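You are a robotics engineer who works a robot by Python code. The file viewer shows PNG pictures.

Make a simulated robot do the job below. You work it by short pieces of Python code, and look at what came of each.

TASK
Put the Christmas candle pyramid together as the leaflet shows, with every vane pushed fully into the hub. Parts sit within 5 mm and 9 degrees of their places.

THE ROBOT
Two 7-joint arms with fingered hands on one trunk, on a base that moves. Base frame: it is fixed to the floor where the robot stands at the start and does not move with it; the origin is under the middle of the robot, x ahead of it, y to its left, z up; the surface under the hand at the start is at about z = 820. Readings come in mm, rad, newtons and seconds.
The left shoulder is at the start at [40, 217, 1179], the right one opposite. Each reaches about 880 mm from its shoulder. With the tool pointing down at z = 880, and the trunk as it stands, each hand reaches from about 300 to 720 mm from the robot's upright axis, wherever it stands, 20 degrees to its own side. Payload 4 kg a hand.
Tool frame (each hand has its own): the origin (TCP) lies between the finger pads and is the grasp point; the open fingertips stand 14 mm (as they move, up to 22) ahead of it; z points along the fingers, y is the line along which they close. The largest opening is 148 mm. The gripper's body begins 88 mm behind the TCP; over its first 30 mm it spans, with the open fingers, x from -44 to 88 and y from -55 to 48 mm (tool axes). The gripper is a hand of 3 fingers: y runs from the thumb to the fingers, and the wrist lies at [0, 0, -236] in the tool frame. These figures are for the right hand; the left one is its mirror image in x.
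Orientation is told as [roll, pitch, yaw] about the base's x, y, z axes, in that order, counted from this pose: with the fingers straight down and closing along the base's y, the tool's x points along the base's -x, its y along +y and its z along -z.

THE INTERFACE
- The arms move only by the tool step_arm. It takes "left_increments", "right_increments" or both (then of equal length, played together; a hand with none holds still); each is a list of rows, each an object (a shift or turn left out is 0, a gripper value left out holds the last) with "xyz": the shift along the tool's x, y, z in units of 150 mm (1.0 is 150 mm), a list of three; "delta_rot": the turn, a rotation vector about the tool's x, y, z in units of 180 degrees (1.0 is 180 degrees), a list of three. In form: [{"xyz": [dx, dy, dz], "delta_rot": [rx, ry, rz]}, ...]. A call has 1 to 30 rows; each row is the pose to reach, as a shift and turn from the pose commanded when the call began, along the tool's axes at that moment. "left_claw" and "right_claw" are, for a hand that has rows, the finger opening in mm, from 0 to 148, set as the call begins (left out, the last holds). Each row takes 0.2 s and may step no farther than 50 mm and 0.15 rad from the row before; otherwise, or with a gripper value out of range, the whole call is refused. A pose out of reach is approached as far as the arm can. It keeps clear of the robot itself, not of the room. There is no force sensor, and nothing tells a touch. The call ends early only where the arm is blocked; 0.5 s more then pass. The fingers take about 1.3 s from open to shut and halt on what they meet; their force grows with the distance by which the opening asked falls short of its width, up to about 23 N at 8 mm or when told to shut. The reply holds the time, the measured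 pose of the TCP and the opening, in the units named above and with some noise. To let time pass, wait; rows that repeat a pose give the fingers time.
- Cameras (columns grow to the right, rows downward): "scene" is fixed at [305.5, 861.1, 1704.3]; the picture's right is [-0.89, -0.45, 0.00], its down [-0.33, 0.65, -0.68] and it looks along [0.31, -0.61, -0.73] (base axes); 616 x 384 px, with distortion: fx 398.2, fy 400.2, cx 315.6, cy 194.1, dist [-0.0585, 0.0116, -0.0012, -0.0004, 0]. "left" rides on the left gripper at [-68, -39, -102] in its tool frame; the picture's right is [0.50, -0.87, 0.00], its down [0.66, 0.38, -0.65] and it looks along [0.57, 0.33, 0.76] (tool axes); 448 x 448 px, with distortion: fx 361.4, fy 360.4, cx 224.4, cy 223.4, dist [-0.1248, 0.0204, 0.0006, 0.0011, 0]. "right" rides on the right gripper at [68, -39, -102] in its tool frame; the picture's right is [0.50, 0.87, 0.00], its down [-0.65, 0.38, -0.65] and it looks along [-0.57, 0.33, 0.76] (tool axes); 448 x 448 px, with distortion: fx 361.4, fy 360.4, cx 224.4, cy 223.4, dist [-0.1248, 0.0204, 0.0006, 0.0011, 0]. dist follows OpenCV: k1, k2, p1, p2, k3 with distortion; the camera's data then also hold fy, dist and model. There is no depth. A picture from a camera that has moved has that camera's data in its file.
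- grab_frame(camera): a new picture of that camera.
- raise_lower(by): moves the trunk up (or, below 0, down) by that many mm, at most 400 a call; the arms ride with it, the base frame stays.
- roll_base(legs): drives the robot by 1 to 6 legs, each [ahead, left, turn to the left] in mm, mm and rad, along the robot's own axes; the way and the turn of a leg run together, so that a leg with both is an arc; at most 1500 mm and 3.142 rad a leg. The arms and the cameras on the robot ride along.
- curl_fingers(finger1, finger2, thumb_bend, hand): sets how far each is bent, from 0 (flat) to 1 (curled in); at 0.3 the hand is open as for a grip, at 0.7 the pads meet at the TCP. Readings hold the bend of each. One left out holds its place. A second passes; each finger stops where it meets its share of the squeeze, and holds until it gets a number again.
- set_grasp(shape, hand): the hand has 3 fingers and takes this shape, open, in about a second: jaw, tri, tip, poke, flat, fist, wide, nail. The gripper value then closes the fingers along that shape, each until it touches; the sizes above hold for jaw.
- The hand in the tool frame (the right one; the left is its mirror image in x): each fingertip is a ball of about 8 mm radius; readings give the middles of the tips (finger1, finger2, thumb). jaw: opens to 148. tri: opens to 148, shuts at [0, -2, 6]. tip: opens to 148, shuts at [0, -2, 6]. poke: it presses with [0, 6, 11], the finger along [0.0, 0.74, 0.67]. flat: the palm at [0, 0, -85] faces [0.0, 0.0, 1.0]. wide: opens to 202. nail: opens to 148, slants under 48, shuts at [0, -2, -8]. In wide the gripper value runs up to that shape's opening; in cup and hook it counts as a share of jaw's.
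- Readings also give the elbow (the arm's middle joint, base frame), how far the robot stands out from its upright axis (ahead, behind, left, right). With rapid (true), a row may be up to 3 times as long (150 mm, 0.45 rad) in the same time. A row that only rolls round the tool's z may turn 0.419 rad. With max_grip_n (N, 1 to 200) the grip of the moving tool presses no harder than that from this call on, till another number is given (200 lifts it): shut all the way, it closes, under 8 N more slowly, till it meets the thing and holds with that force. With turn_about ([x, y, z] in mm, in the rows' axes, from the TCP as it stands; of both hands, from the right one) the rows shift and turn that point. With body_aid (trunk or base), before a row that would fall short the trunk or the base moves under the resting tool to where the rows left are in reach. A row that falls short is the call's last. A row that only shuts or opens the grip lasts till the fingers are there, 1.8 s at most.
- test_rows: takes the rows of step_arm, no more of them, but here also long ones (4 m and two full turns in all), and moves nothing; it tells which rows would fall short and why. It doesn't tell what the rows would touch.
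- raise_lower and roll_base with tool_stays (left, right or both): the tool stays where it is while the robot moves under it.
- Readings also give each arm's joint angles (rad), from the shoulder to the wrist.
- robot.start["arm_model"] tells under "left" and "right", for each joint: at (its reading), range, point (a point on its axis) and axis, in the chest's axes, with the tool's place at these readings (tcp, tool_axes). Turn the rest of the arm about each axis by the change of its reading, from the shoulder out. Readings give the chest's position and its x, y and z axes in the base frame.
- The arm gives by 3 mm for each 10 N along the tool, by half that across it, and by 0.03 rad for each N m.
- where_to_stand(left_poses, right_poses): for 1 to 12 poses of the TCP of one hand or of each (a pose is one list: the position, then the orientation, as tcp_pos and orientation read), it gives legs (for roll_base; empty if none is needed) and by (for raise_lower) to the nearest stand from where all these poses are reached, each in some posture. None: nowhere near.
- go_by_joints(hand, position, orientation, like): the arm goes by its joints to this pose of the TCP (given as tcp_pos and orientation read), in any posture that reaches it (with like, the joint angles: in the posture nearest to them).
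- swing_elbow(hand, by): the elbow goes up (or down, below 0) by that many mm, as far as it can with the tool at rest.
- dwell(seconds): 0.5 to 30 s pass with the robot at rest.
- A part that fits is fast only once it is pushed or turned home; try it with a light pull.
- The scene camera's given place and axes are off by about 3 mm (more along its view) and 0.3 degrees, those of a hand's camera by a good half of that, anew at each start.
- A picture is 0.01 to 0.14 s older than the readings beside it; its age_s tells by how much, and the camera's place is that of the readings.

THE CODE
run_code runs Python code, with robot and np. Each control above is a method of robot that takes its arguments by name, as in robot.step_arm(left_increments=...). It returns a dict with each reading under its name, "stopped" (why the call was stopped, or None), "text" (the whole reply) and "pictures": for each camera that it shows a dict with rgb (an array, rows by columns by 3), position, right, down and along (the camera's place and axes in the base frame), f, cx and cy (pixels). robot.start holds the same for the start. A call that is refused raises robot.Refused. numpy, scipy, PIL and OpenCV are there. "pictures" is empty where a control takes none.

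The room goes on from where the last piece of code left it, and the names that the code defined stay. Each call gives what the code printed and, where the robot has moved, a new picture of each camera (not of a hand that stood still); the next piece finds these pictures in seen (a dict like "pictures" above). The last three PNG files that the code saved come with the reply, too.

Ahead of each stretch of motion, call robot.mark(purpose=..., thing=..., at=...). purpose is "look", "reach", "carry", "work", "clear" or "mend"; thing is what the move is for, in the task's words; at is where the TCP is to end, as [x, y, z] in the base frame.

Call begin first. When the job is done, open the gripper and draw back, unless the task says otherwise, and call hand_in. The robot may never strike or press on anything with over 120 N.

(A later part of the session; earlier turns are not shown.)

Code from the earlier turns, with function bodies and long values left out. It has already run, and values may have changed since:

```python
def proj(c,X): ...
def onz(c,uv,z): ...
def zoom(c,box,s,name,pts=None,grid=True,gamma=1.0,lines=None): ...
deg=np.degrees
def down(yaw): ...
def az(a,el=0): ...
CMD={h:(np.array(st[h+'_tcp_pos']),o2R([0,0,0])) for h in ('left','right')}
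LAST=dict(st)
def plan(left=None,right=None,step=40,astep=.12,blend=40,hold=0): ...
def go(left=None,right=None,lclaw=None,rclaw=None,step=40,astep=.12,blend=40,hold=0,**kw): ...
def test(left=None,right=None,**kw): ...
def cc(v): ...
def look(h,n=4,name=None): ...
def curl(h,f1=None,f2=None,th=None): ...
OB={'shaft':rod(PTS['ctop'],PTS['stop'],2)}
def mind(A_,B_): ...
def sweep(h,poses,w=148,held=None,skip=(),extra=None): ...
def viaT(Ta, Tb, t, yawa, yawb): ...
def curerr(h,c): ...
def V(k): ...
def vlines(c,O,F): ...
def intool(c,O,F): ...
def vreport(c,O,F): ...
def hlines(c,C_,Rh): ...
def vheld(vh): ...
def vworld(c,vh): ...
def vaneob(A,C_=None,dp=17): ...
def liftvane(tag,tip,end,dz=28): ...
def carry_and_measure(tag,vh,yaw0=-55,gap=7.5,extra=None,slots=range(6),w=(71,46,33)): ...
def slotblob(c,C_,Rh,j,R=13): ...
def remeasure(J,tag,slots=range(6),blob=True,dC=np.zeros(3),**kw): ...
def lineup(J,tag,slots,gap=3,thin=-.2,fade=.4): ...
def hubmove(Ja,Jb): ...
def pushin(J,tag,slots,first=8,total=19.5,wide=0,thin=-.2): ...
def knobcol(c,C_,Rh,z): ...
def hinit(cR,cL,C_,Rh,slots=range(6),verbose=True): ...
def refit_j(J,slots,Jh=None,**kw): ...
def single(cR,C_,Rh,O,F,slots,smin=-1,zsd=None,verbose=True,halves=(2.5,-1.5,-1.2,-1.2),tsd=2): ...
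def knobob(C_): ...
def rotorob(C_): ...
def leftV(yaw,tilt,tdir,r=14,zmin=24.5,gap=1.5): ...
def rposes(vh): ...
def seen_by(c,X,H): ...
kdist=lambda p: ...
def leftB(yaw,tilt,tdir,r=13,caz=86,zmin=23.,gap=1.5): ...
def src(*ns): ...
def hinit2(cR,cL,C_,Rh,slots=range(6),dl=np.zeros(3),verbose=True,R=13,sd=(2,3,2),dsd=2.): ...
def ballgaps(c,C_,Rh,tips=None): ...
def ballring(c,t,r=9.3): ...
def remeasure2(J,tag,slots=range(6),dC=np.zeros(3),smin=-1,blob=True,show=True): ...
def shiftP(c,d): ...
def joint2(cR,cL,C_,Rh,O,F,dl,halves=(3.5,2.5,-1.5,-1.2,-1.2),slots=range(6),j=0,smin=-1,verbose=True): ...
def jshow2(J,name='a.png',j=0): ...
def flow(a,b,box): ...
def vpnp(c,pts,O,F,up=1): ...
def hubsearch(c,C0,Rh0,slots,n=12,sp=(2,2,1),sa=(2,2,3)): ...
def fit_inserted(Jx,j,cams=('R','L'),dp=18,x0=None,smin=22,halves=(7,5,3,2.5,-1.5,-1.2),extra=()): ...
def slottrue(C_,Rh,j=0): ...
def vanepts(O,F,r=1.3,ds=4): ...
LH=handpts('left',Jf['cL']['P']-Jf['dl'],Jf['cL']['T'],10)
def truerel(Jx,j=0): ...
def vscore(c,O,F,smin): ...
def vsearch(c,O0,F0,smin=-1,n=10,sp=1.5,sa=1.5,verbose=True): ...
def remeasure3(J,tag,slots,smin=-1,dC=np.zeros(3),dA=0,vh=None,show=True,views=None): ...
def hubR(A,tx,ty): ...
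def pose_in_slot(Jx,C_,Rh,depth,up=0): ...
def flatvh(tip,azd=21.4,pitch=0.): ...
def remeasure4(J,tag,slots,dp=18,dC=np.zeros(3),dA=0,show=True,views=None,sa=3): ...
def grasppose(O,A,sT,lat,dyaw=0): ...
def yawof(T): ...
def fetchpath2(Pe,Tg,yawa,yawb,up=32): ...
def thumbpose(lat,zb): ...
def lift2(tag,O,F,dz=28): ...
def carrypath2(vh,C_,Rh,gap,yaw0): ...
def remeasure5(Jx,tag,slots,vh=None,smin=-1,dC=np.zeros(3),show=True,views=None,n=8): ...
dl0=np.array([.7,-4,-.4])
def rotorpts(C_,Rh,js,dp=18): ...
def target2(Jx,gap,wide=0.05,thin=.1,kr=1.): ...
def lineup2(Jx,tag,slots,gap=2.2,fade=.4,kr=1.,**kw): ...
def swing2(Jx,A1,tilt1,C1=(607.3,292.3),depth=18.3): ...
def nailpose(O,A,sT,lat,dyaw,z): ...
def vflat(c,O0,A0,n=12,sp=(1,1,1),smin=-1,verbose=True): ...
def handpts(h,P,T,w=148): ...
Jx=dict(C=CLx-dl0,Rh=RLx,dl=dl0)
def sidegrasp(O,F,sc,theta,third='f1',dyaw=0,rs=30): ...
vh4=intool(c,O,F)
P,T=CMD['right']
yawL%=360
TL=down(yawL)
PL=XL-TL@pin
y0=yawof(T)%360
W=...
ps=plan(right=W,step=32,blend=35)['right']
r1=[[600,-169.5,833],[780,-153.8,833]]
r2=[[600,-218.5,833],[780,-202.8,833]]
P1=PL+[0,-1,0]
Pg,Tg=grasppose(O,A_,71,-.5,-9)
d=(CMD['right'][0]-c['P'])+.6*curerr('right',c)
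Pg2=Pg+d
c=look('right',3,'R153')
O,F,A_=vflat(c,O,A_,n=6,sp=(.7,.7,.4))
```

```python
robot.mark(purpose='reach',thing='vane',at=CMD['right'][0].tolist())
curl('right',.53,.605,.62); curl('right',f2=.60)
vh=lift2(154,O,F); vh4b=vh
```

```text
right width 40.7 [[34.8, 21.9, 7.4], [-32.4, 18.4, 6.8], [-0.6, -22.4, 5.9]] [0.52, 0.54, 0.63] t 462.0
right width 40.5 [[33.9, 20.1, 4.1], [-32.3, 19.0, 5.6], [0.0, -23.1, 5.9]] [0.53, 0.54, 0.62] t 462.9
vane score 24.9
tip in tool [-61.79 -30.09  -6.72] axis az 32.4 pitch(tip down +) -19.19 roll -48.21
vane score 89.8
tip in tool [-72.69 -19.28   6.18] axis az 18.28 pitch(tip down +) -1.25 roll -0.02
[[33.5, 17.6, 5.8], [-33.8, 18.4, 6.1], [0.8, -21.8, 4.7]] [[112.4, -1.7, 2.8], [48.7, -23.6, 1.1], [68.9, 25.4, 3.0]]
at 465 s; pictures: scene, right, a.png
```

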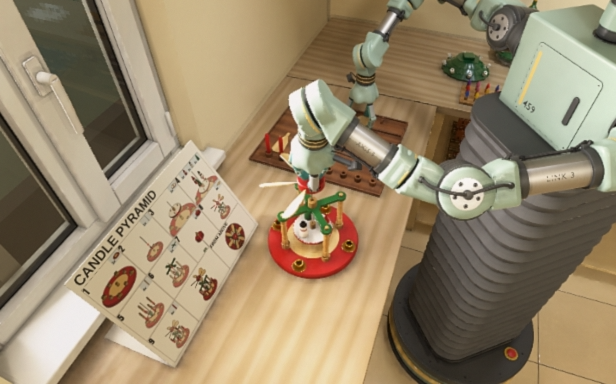

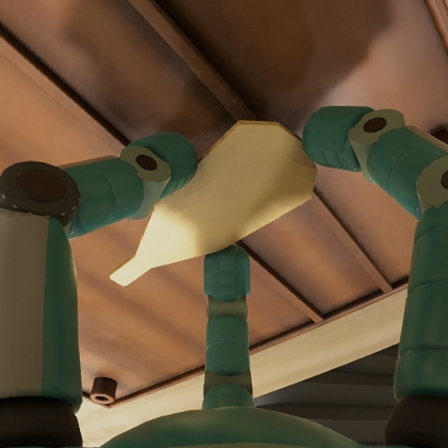

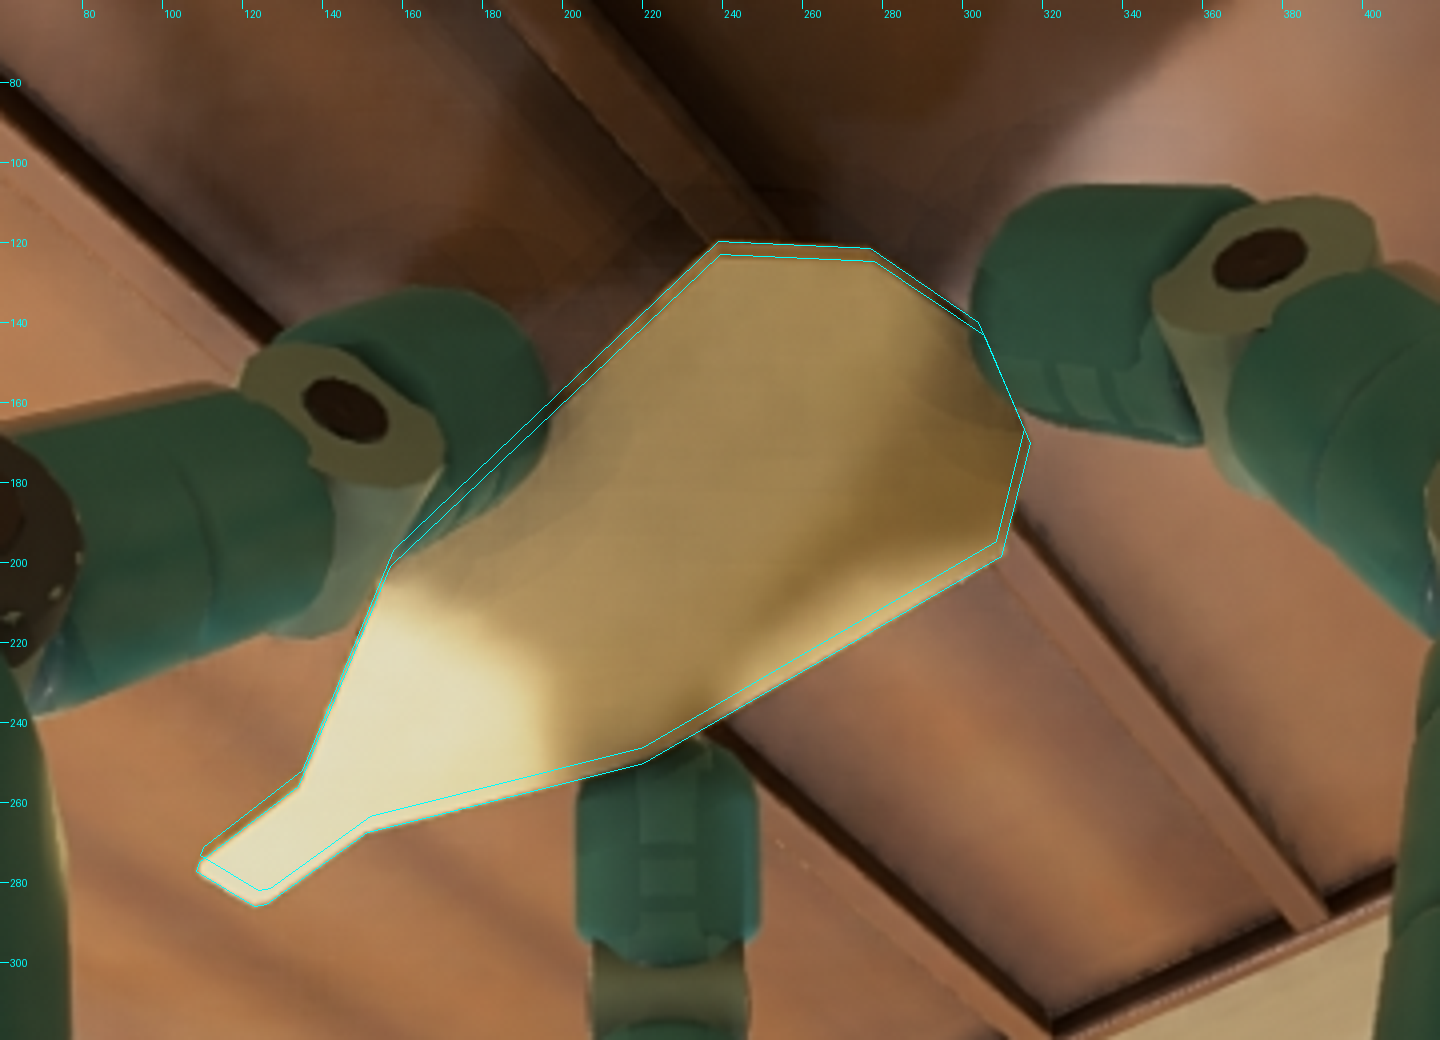

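```python
for k in ('R87','R103','R132','R133','R135','R154'):
    c=V(k) if 'P' in V(k) else globals()[k]
    c=globals()[k]
    O_,F_=vsearch(c,*vworld(c,flatvh((-66,-27,6.5),23)),n=14,sp=2.5,sa=3); print(k,end=' '); vreport(c,O_,F_)
    o_,f_=intool(c,O_,F_); print('   plane z at s=50,70,107',[(o_+f_[:,0]*s)[2].round(1) for s in(50,70,107)])
```

```text
vane score 96.1
R87 tip in tool [-60.57 -34.9    6.11] axis az 32.77 pitch(tip down +) -1.67 roll 1.4
   plane z at s=50,70,107 [np.float64(7.6), np.float64(8.2), np.float64(9.2)]
vane score 94.5
R103 tip in tool [-62.91 -22.62   9.07] axis az 21.56 pitch(tip down +) 1.29 roll 1.24
   plane z at s=50,70,107 [np.float64(7.9), np.float64(7.5), np.float64(6.7)]
vane score 75.5
R132 tip in tool [-71.31 -30.12   7.39] axis az 26.06 pitch(tip down +) 0.96 roll 0.24
   plane z at s=50,70,107 [np.float64(6.5), np.float64(6.2), np.float64(5.6)]
vane score 82.8
R133 tip in tool [-70.05 -32.33   7.18] axis az 29.32 pitch(tip down +) -0.07 roll 1.9
   plane z at s=50,70,107 [np.float64(7.2), np.float64(7.3), np.float64(7.3)]
vane score 89.5
R135 tip in tool [-70.11 -32.3    7.3 ] axis az 29.31 pitch(tip down +) -0.03 roll 1.94
   plane z at s=50,70,107 [np.float64(7.3), np.float64(7.3), np.float64(7.4)]
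vane score 90.0
R154 tip in tool [-72.7  -19.28   6.18] axis az 18.28 pitch(tip down +) -1.25 roll -0.0
   plane z at s=50,70,107 [np.float64(7.3), np.float64(7.7), np.float64(8.5)]
at 465 s; pictures: none, as the robot has not moved
```

```python
cL=look('left',3,'L154'); dl0=np.array(dl0)
CLx,RLx=hubsearch(cL,Jx['C']+Jx['dl'],Jx['Rh'],[4,5],n=10,sp=(1,1.5,.7),sa=(1,1,1.5)); print(CLx-dl0, deg(np.arctan2(RLx[1,0],RLx[0,0]))%360, deg(RLx[:2,2]), Jx['C'])
zoom(cL,(60,40,400,380),4,'a.png',lines=hlines(cL,CLx,RLx))
yaw0=yawof(CMD['right'][1])%360
W=carrypath2(vh,Jx['C'],Jx['Rh'],7.5,yaw0); ps=plan(right=W,blend=50,astep=.13)['right']
rot_=rotorpts(Jx['C'],Jx['Rh'],[1,2,3])
sweep('right',ps,w=[62,60,30],skip=('santa','tree','snow','disc','shaft'),extra={'rotor':rot_,'LH':LH})
sweep('right',ps[:-2],w=[62,60,30],held=vheld(vh),skip=('santa','tree','snow','disc','shaft'),extra={'rotor':rot_,'LH':LH})
test(right=W,blend=50,astep=.13); print([w[0] for w in W])
```

```text
score 86.8 98 hub [ 610.1  288.9 1045.5] az 272.6 tilt [4.6 1.3]
[ 609.45  292.87 1045.85] 272.6044674198011 [4.59 1.29] [ 609.4   292.87 1045.84]
closest [('hub', (np.float64(42.0), 15)), ('LH', (np.float64(47.2), 15)), ('rotor', (np.float64(63.4), 15)), ('pa', (np.float64(72.5), 15)), ('cross', (np.float64(73.3), 15))] of 16
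closest [('hub', (np.float64(19.3), 13)), ('rotor', (np.float64(41.3), 13)), ('LH', (np.float64(57.9), 13)), ('cross', (np.float64(78.2), 13)), ('pa', (np.float64(79.7), 13))] of 14
16 rows: every row is in reach
right fingertips at the last pose, as now bent (base frame): [[613.0, 142.0, 1062.0], [592.0, 202.0, 1042.0], [634.0, 188.0, 1070.0]]
[array([654.92, -94.14, 971.62]), array([ 636.46,   14.11, 1049.83]), array([ 617.44,  125.64, 1074.53]), array([ 614.7 ,  180.14, 1065.69])]
at 465 s; pictures: scene, a.png
```

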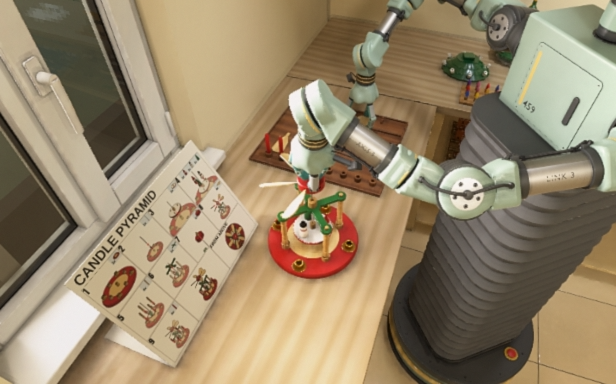

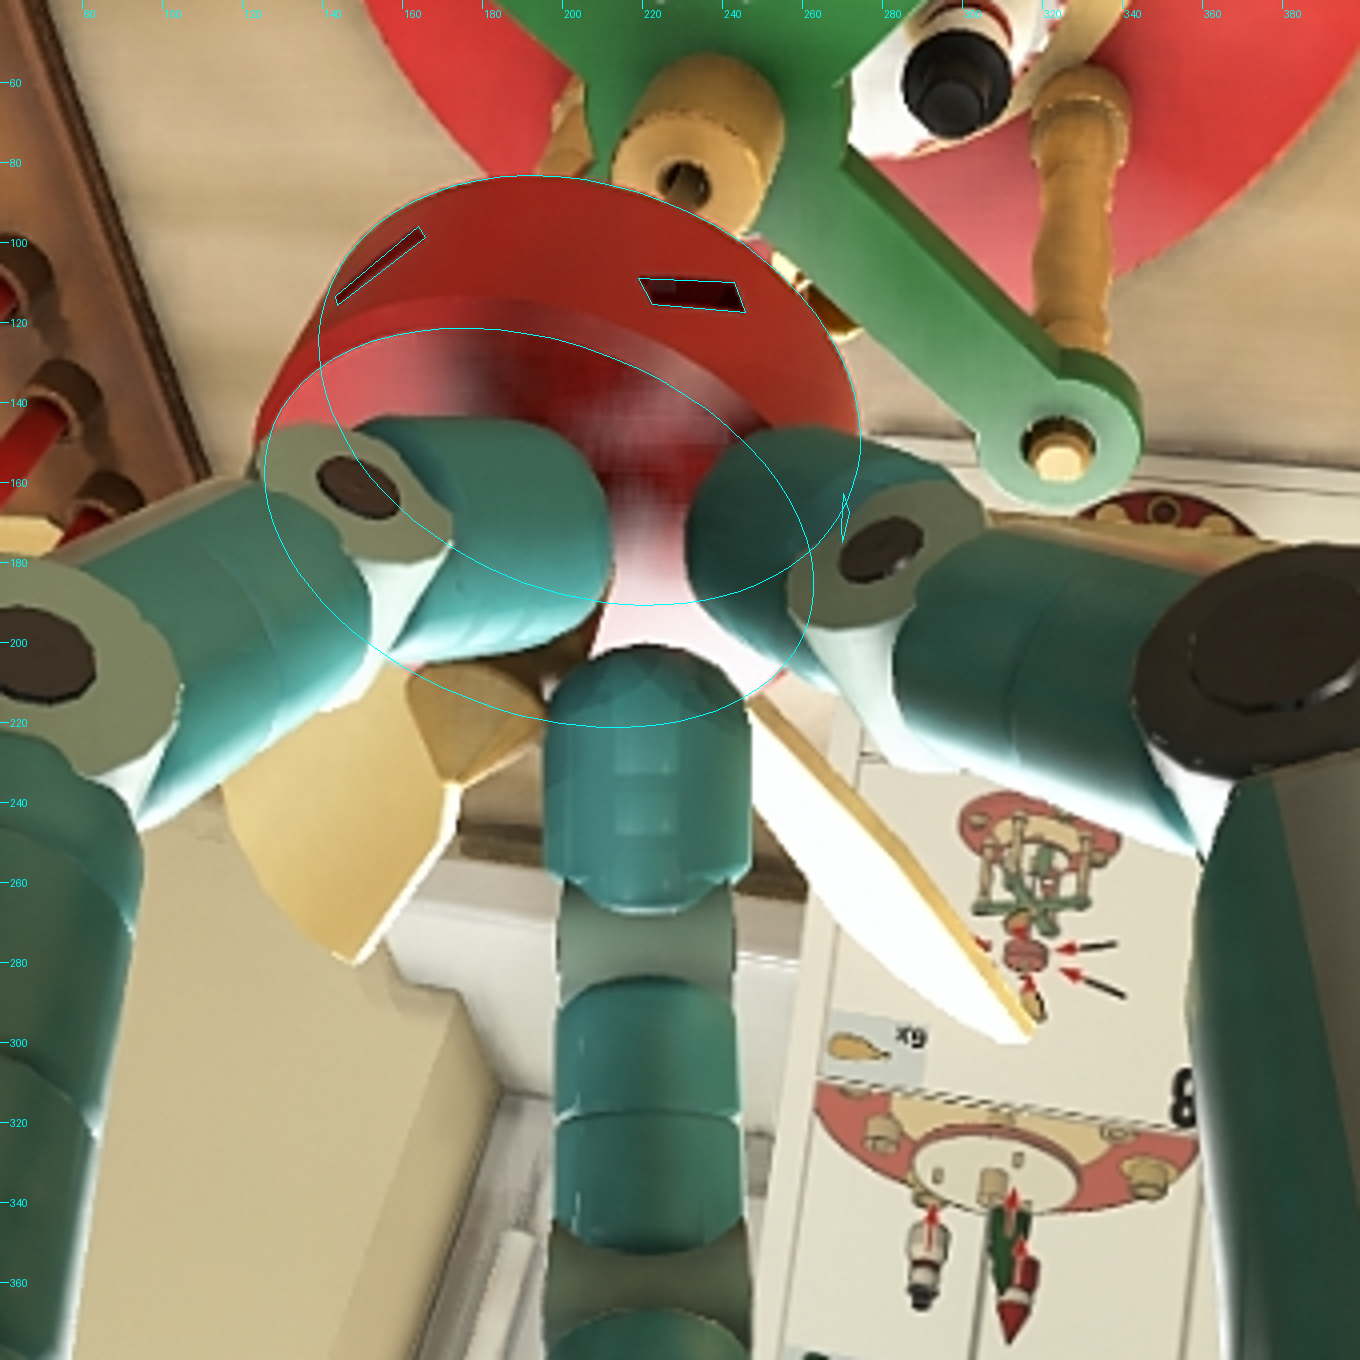

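```python
robot.mark(purpose='carry',thing='vane',at=W[-1][0].tolist())
go(right=W,blend=50,astep=.13)
J=remeasure5(Jx,155,[0,4,5],vh=vh); vreport(J['cR'],J['O'],J['F'])
```

```text
vane score 22.7
score 84.9 97 hub [ 610.4  288.7 1045.5] az 272.6 tilt [4.6 1.2]
hub in right cam 84.9 [ 610.1  292.1 1045.8]
n [43, 11, 97, 98] slot pts [32, 36] rms [0.99, 0.68, 0.39, 0.47] dl [ 0.4 -3.2 -0.5]
hub [ 610.1  291.9 1045.9] az 272.5 tilt [4.6 1.4] vane az 269.8 line offset 2.2
tip in slot [gap,wide,thin] [ -0.33  -5.77 -11.19] +- [0.17 0.17 0.18] [roll,pitch,yaw] [-27.1   2.1  -3.5] +- [2.1 0.7 0.2]
tip in tool [-82.06 -17.59  17.  ] axis az 25.69 pitch(tip down +) -7.35 roll -27.49
TRUE tip [ -1.64  -5.72 -11.1 ] mouth [ -0.02  -5.92 -11.28] rot [-27.1   7.7  -5.7] vane elev -1.8
balls [(160, np.float64(28.1), np.float64(3.7)), (86, np.float64(30.1), np.float64(0.6)), (121, np.float64(23.3), np.float64(15.4))] t 468.3
tip in tool [-82.06 -17.59  17.  ] axis az 25.69 pitch(tip down +) -7.35 roll -27.49
at 468 s; pictures: scene, right, a.png
```

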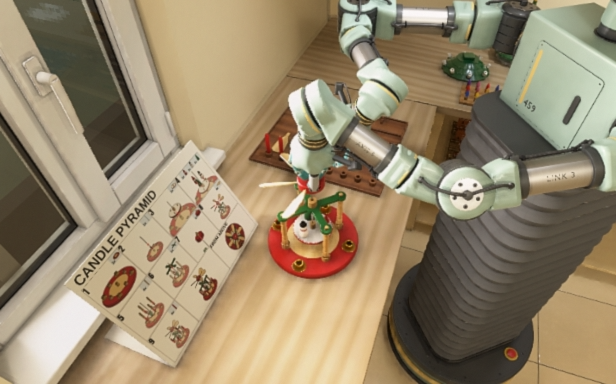

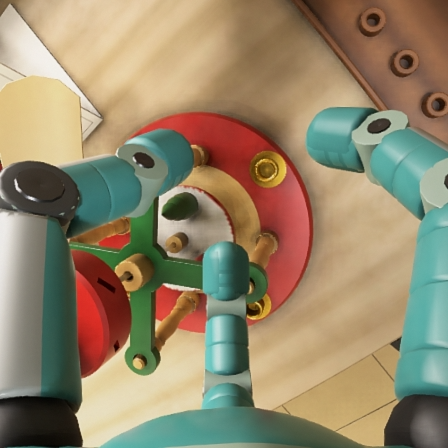

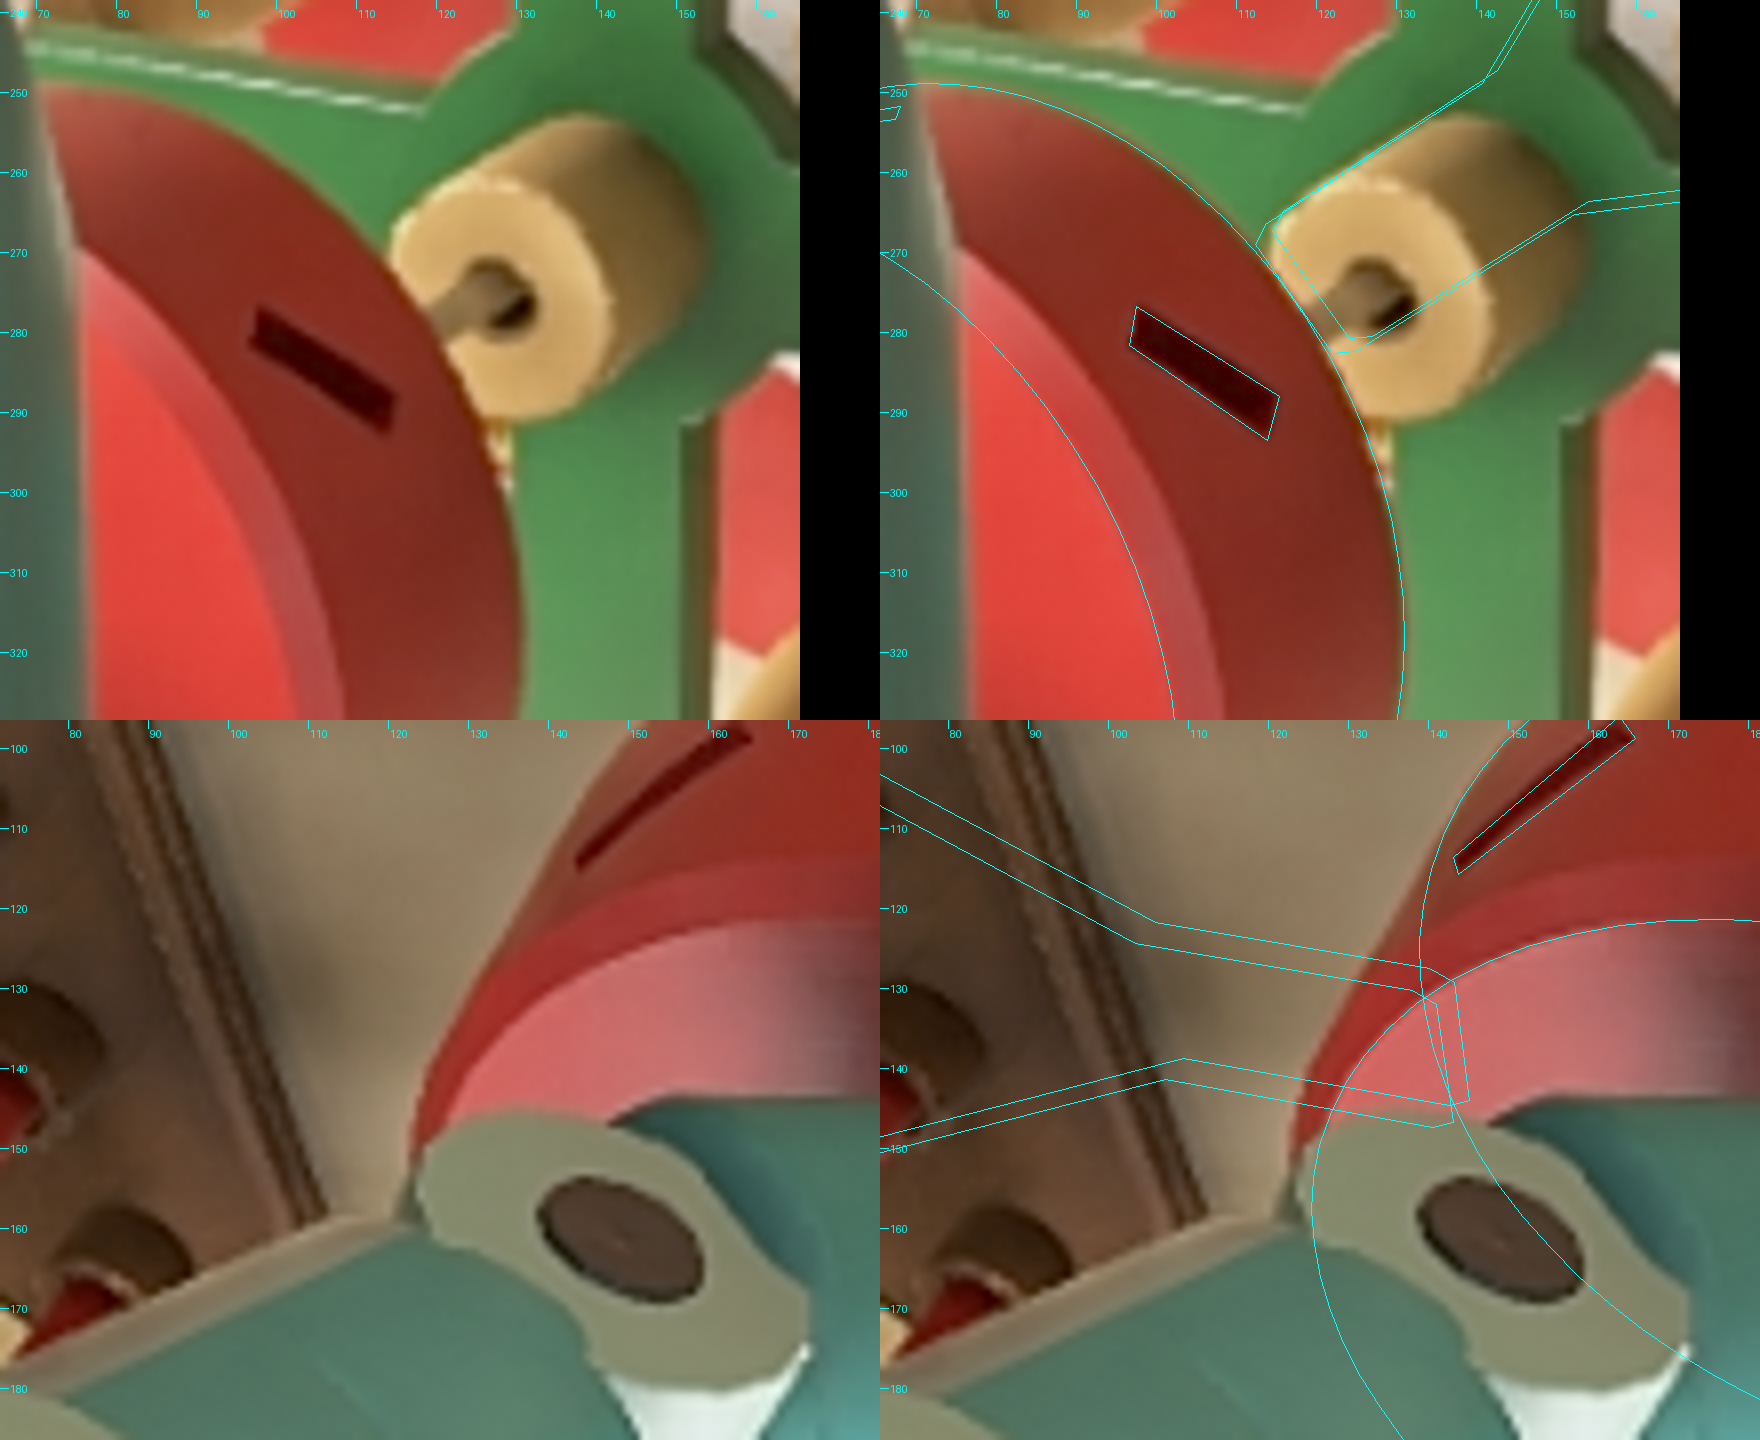

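```python
cS=look('scene',4,'S155'); cL=globals()['L155']; cR=globals()['R155']
zoom(cS,(230,80,430,220),8,'a.png'); zoom(cL,(0,0,448,448),2,'b.png'); zoom(cR,(0,0,448,448),2,'c.png')
print(LAST['right_fingertips'],LAST['right_bend'])
```

```text
[[34.0, 21.3, 6.0], [-32.7, 17.5, 5.2], [0.2, -23.2, 5.9]] [0.53, 0.54, 0.62]
at 468 s; pictures: a.png, b.png, c.png
```

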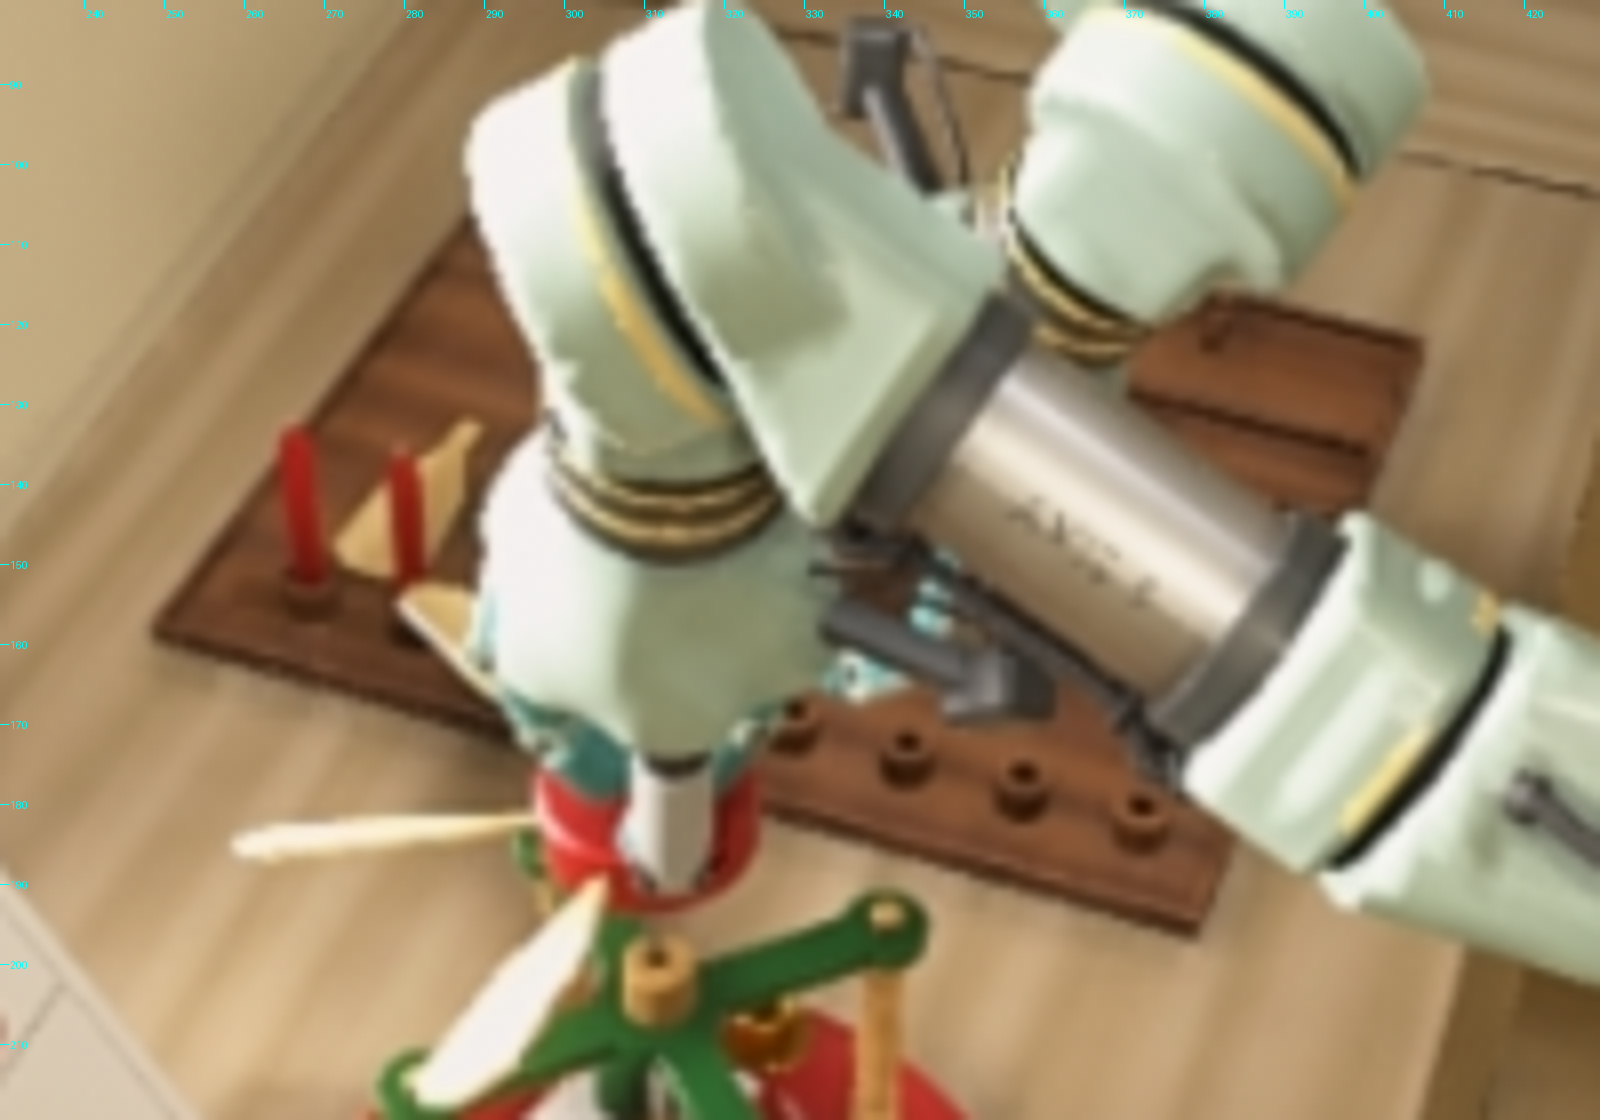

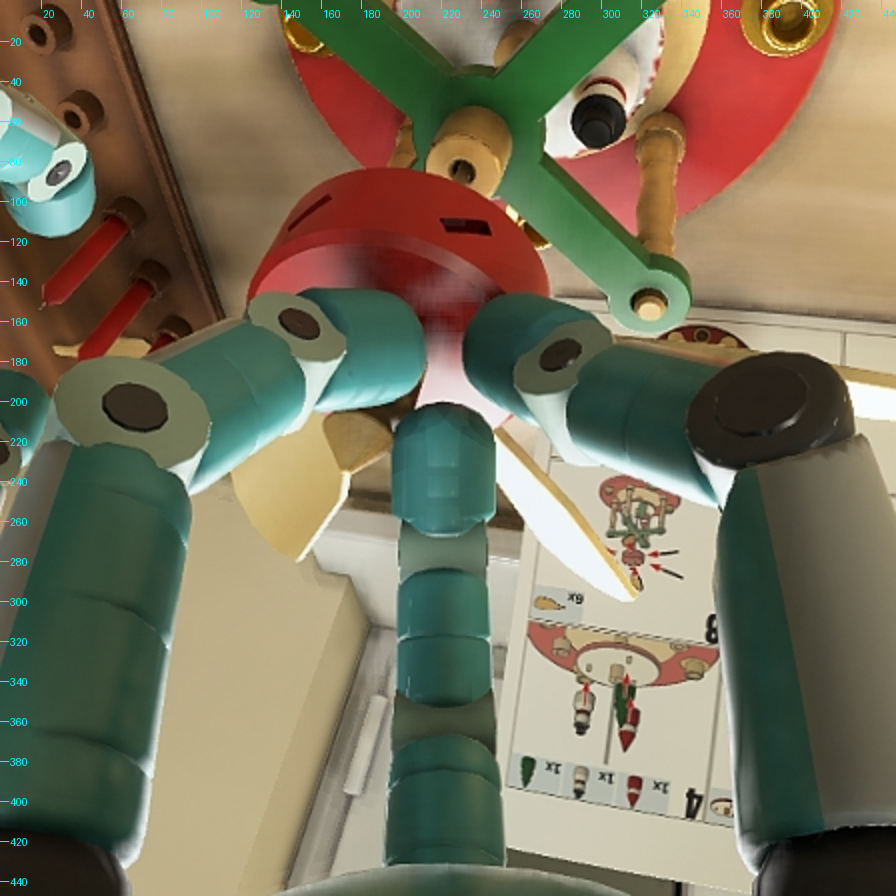

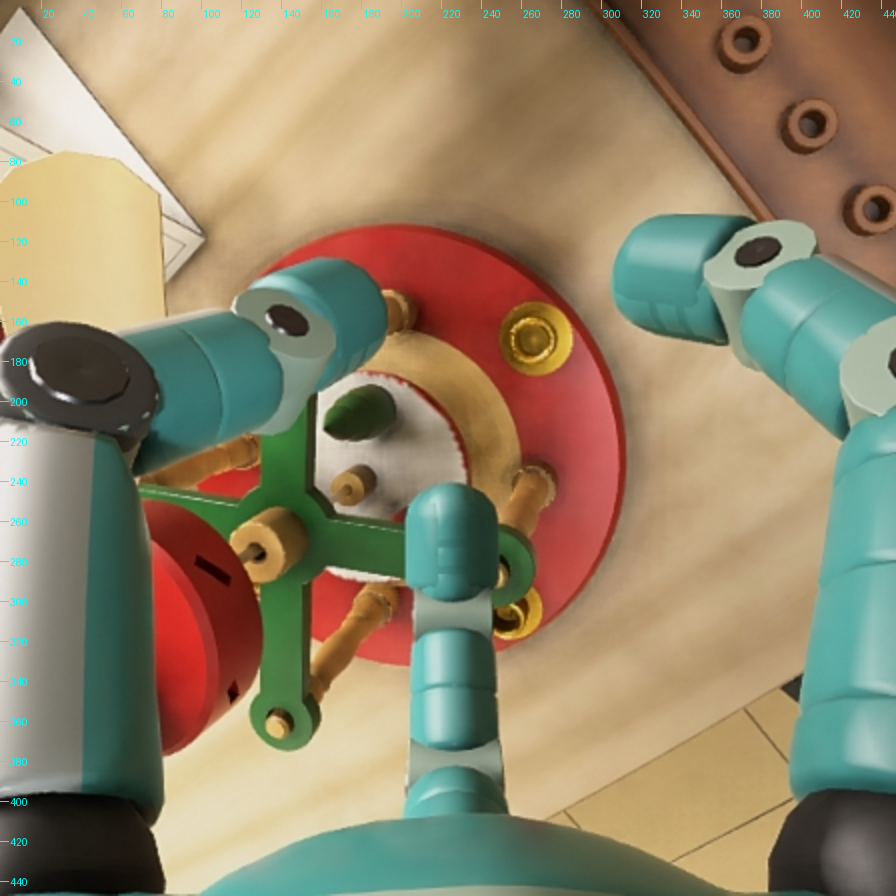

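```python
import linecache
print(go.__code__.co_filename, lift2.__code__.co_filename, sidegrasp.__code__.co_filename)
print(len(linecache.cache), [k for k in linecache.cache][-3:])
```

```text
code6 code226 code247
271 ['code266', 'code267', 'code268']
at 468 s; pictures: none, as the robot has not moved
```

```python
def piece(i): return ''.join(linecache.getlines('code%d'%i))
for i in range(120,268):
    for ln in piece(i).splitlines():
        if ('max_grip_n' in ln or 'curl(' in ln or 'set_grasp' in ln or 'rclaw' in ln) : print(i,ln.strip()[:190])
```

```text
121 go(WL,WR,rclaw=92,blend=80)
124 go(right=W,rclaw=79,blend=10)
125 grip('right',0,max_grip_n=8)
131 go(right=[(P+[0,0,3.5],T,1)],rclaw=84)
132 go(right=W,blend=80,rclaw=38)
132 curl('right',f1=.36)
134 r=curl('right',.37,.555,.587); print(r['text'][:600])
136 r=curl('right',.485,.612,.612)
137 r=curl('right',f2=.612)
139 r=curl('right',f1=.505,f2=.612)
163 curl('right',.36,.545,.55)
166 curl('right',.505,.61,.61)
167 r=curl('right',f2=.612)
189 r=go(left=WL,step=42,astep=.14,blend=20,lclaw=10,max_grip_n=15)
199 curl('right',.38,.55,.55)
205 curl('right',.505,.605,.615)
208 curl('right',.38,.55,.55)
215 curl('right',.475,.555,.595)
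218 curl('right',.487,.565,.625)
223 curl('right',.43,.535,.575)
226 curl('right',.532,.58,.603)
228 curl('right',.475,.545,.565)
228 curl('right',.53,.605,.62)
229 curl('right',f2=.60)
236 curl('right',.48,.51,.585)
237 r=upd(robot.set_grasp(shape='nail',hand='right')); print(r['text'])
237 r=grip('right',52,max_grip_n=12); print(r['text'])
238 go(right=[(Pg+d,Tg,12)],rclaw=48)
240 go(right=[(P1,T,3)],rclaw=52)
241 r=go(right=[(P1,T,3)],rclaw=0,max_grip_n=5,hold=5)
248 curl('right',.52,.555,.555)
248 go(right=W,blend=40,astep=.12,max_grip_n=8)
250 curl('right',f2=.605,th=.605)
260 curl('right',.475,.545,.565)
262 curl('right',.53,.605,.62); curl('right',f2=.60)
at 468 s; pictures: none, as the robot has not moved
```

```python
P,T=CMD['right']; ya=yawof(T)%360; Tg=down(120)
W=[(P+[3,-45,6],T),(np.array([650,10,1030.]),viaT(T,Tg,.55,ya,120)),(np.array([690,-110,965.]),Tg)]
ps=plan(right=W,blend=50,astep=.13)['right']
sweep('right',ps,w=[62,60,30],skip=('santa','tree','snow','disc','shaft'),extra={'rotor':rot_,'LH':LH})
robot.mark(purpose='mend',thing='vane',at=W[-1][0].tolist())
go(right=W,blend=50,astep=.13)
c=look('right',4,'R156'); zoom(c,(0,0,448,448),2,'a.png')
```

```text
closest [('hub', (np.float64(53.9), 0)), ('LH', (np.float64(59.3), 0)), ('rotor', (np.float64(73.2), 0)), ('pa', (np.float64(77.5), 0)), ('cross', (np.float64(78.2), 0))] of 10
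at 471 s; pictures: scene, right, a.png
```

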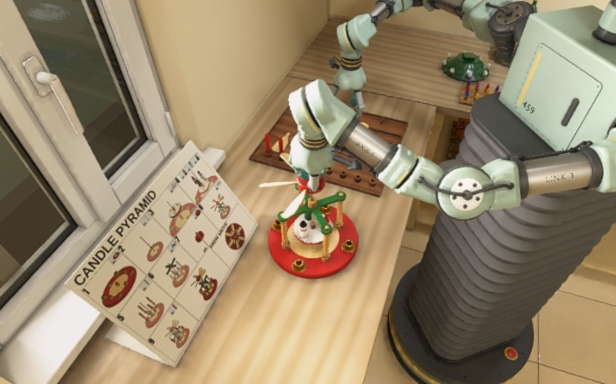

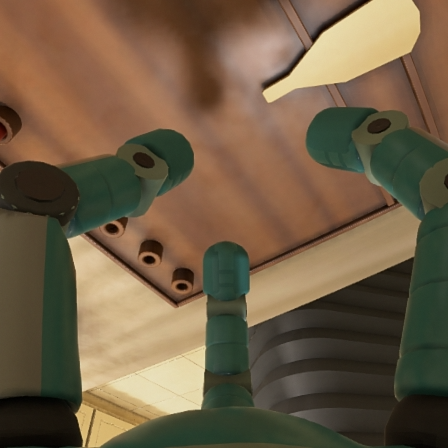

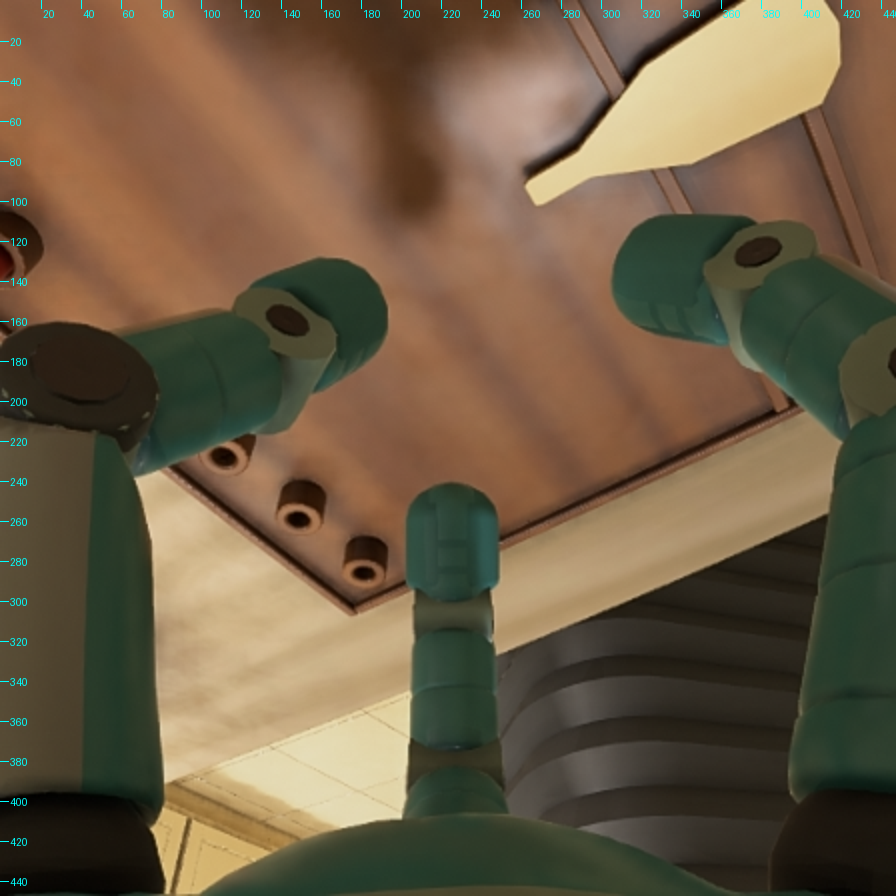

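```python
tip=onz(c,(265,96),835.5); end=onz(c,(414,14),835.5); A0=deg(np.arctan2(*(end-tip)[1::-1])); print(tip,end,A0,np.linalg.norm(end-tip))
O,F,A_=vflat(c,tip-[0,0,1.3],A0,n=14,sp=(1.5,2,.7))
zoom(c,(240,0,448,130),6,'a.png',lines=vlines(c,O,F))
def tipsfor(b): return [az(a)*(82-(x-.3)*184.5)+[0,0,6] for a,x in zip((30,150,270),b)]
for sT,dy in((74,-4),(75,-3),(76,0)):
    Pg,Tg=grasppose(O,A_,sT,0,dy); print(sT,dy,[(F.T@(Pg+Tg@t-O)).round(1).tolist() for t in tipsfor((.525,.585,.595))], Tg.T@(O-Pg))
```

```text
[ 665.83 -125.82  835.5 ] [ 669.76 -228.46  835.5 ] -87.8086302501554 102.71497353911246
flat score 109.1 [ 664.84 -125.16  833.79] -87.35
74 -4 [[114.4, -2.8, 1.2], [57.5, -24.4, 1.2], [61.9, 24.8, 1.2]] [-66.51 -32.44   7.2 ]
75 -3 [[115.4, -2.1, 1.2], [59.0, -24.7, 1.2], [62.5, 24.6, 1.2]] [-66.83 -34.05   7.2 ]
76 0 [[116.5, -0.0, 1.2], [61.3, -25.5, 1.2], [62.2, 23.9, 1.2]] [-65.82 -38.     7.2 ]
at 471 s; pictures: a.png
```

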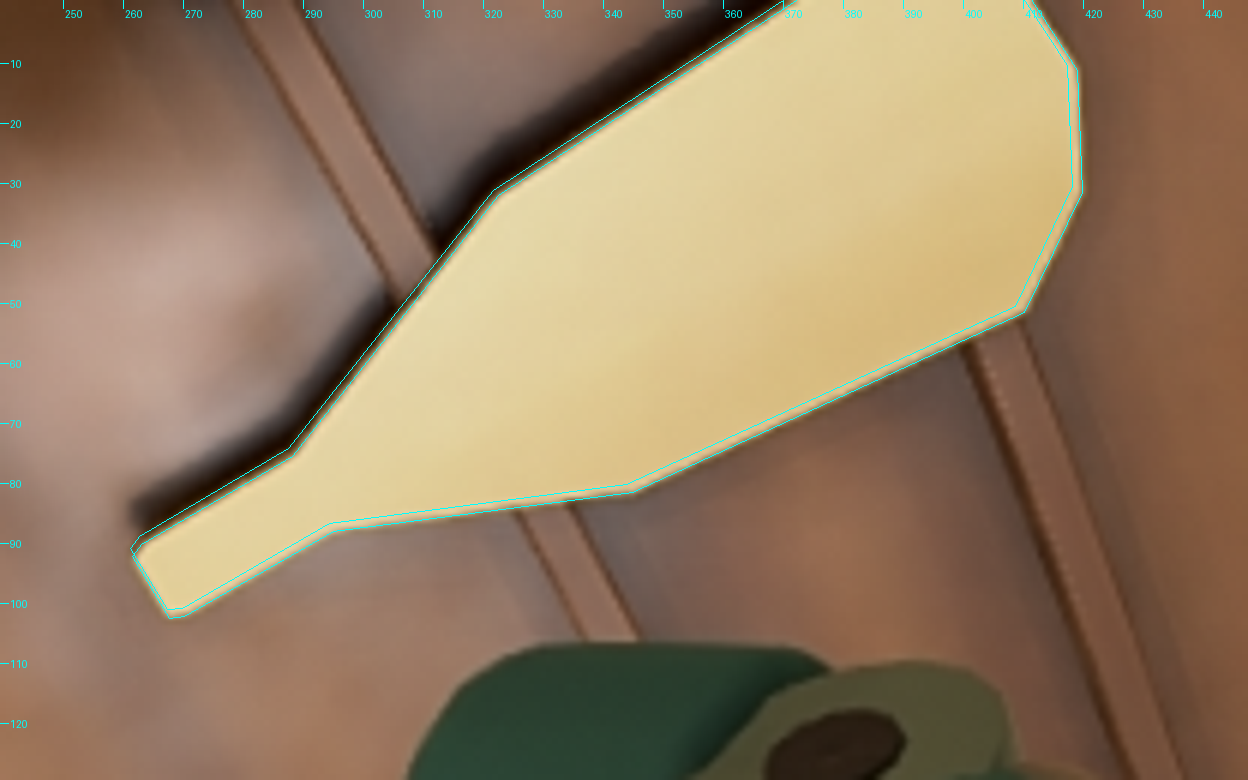

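```python
for px in ((278,0),(288,0),(304,48),(312,42),(325,84),(334,83),(335,105),(345,105),(401,58),(410,54),(430,130),(440,130)):
    X=onz(c,px,832.6); print(px,X.round(1),(F.T@(X-O)).round(1))
```

```text
(278, 0) [ 714.2 -158.8  832.6] [35.9 47.8 -1.2]
(288, 0) [ 711.4 -163.9  832.6] [40.9 44.7 -1.2]
(304, 48) [ 681.1 -161.   832.6] [36.6 14.6 -1.2]
(312, 42) [ 682.1 -166.9  832.6] [42.5 15.3 -1.2]
(325, 84) [ 652.8 -164.2  832.6] [ 38.5 -13.9  -1.2]
(334, 83) [ 650.5 -169.8  832.6] [ 43.9 -16.4  -1.2]
(335, 105) [ 635.4 -165.   832.6] [ 38.5 -31.2  -1.2]
(345, 105) [ 632.1 -171.2  832.6] [ 44.5 -34.9  -1.2]
(401, 58) [ 645.7 -214.9  832.6] [ 88.7 -23.3  -1.2]
(410, 54) [ 645.5 -221.   832.6] [ 94.8 -23.7  -1.2]
(430, 130) [ 583.2 -221.9  832.6] [ 92.9 -86.   -1.2]
(440, 130) [ 579.5 -228.9  832.6] [ 99.7 -90.   -1.2]
at 471 s; pictures: none, as the robot has not moved
```

```python
Pg,Tg=grasppose(O,A_,75,0,-3); Pg[2]=840.3
robot.mark(purpose='reach',thing='vane',at=Pg.tolist())
curl('right',.475,.548,.552)
go(right=[(Pg+[0,0,50],Tg),(Pg+[0,0,15],Tg,14)],blend=25)
c=look('right',4,'R157'); O,F,A_=vflat(c,O,A_,n=10,sp=(1,1,.7)); vreport(c,O,F); print(c['P'],CMD['right'][0],curerr('right',c))
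print([(F.T@(c['P']+c['T']@np.array(t)-O)).round(1).tolist() for t in LAST['right_fingertips']])
zoom(c,(60,60,420,320),4,'a.png',lines=vlines(c,O,F))
```

```text
right width 59.4 [[44.0, 24.8, 6.2], [-33.3, 19.3, 5.4], [0.1, -35.7, 6.8]] [0.47, 0.54, 0.56] t 471.8
flat score 119.1 [ 666.38 -124.35  833.54] -87.54
tip in tool [-69.49 -33.38  21.58] axis az 27.1 pitch(tip down +) 0.15 roll 0.09
[ 671.67 -201.32  854.92] [ 668.31 -200.08  855.3 ] [ 2.88 -1.78 -0.34]
[[127.6, -0.1, 15.0], [56.3, -30.4, 16.1], [60.5, 33.8, 14.9]]
at 474 s; pictures: scene, right, a.png
```

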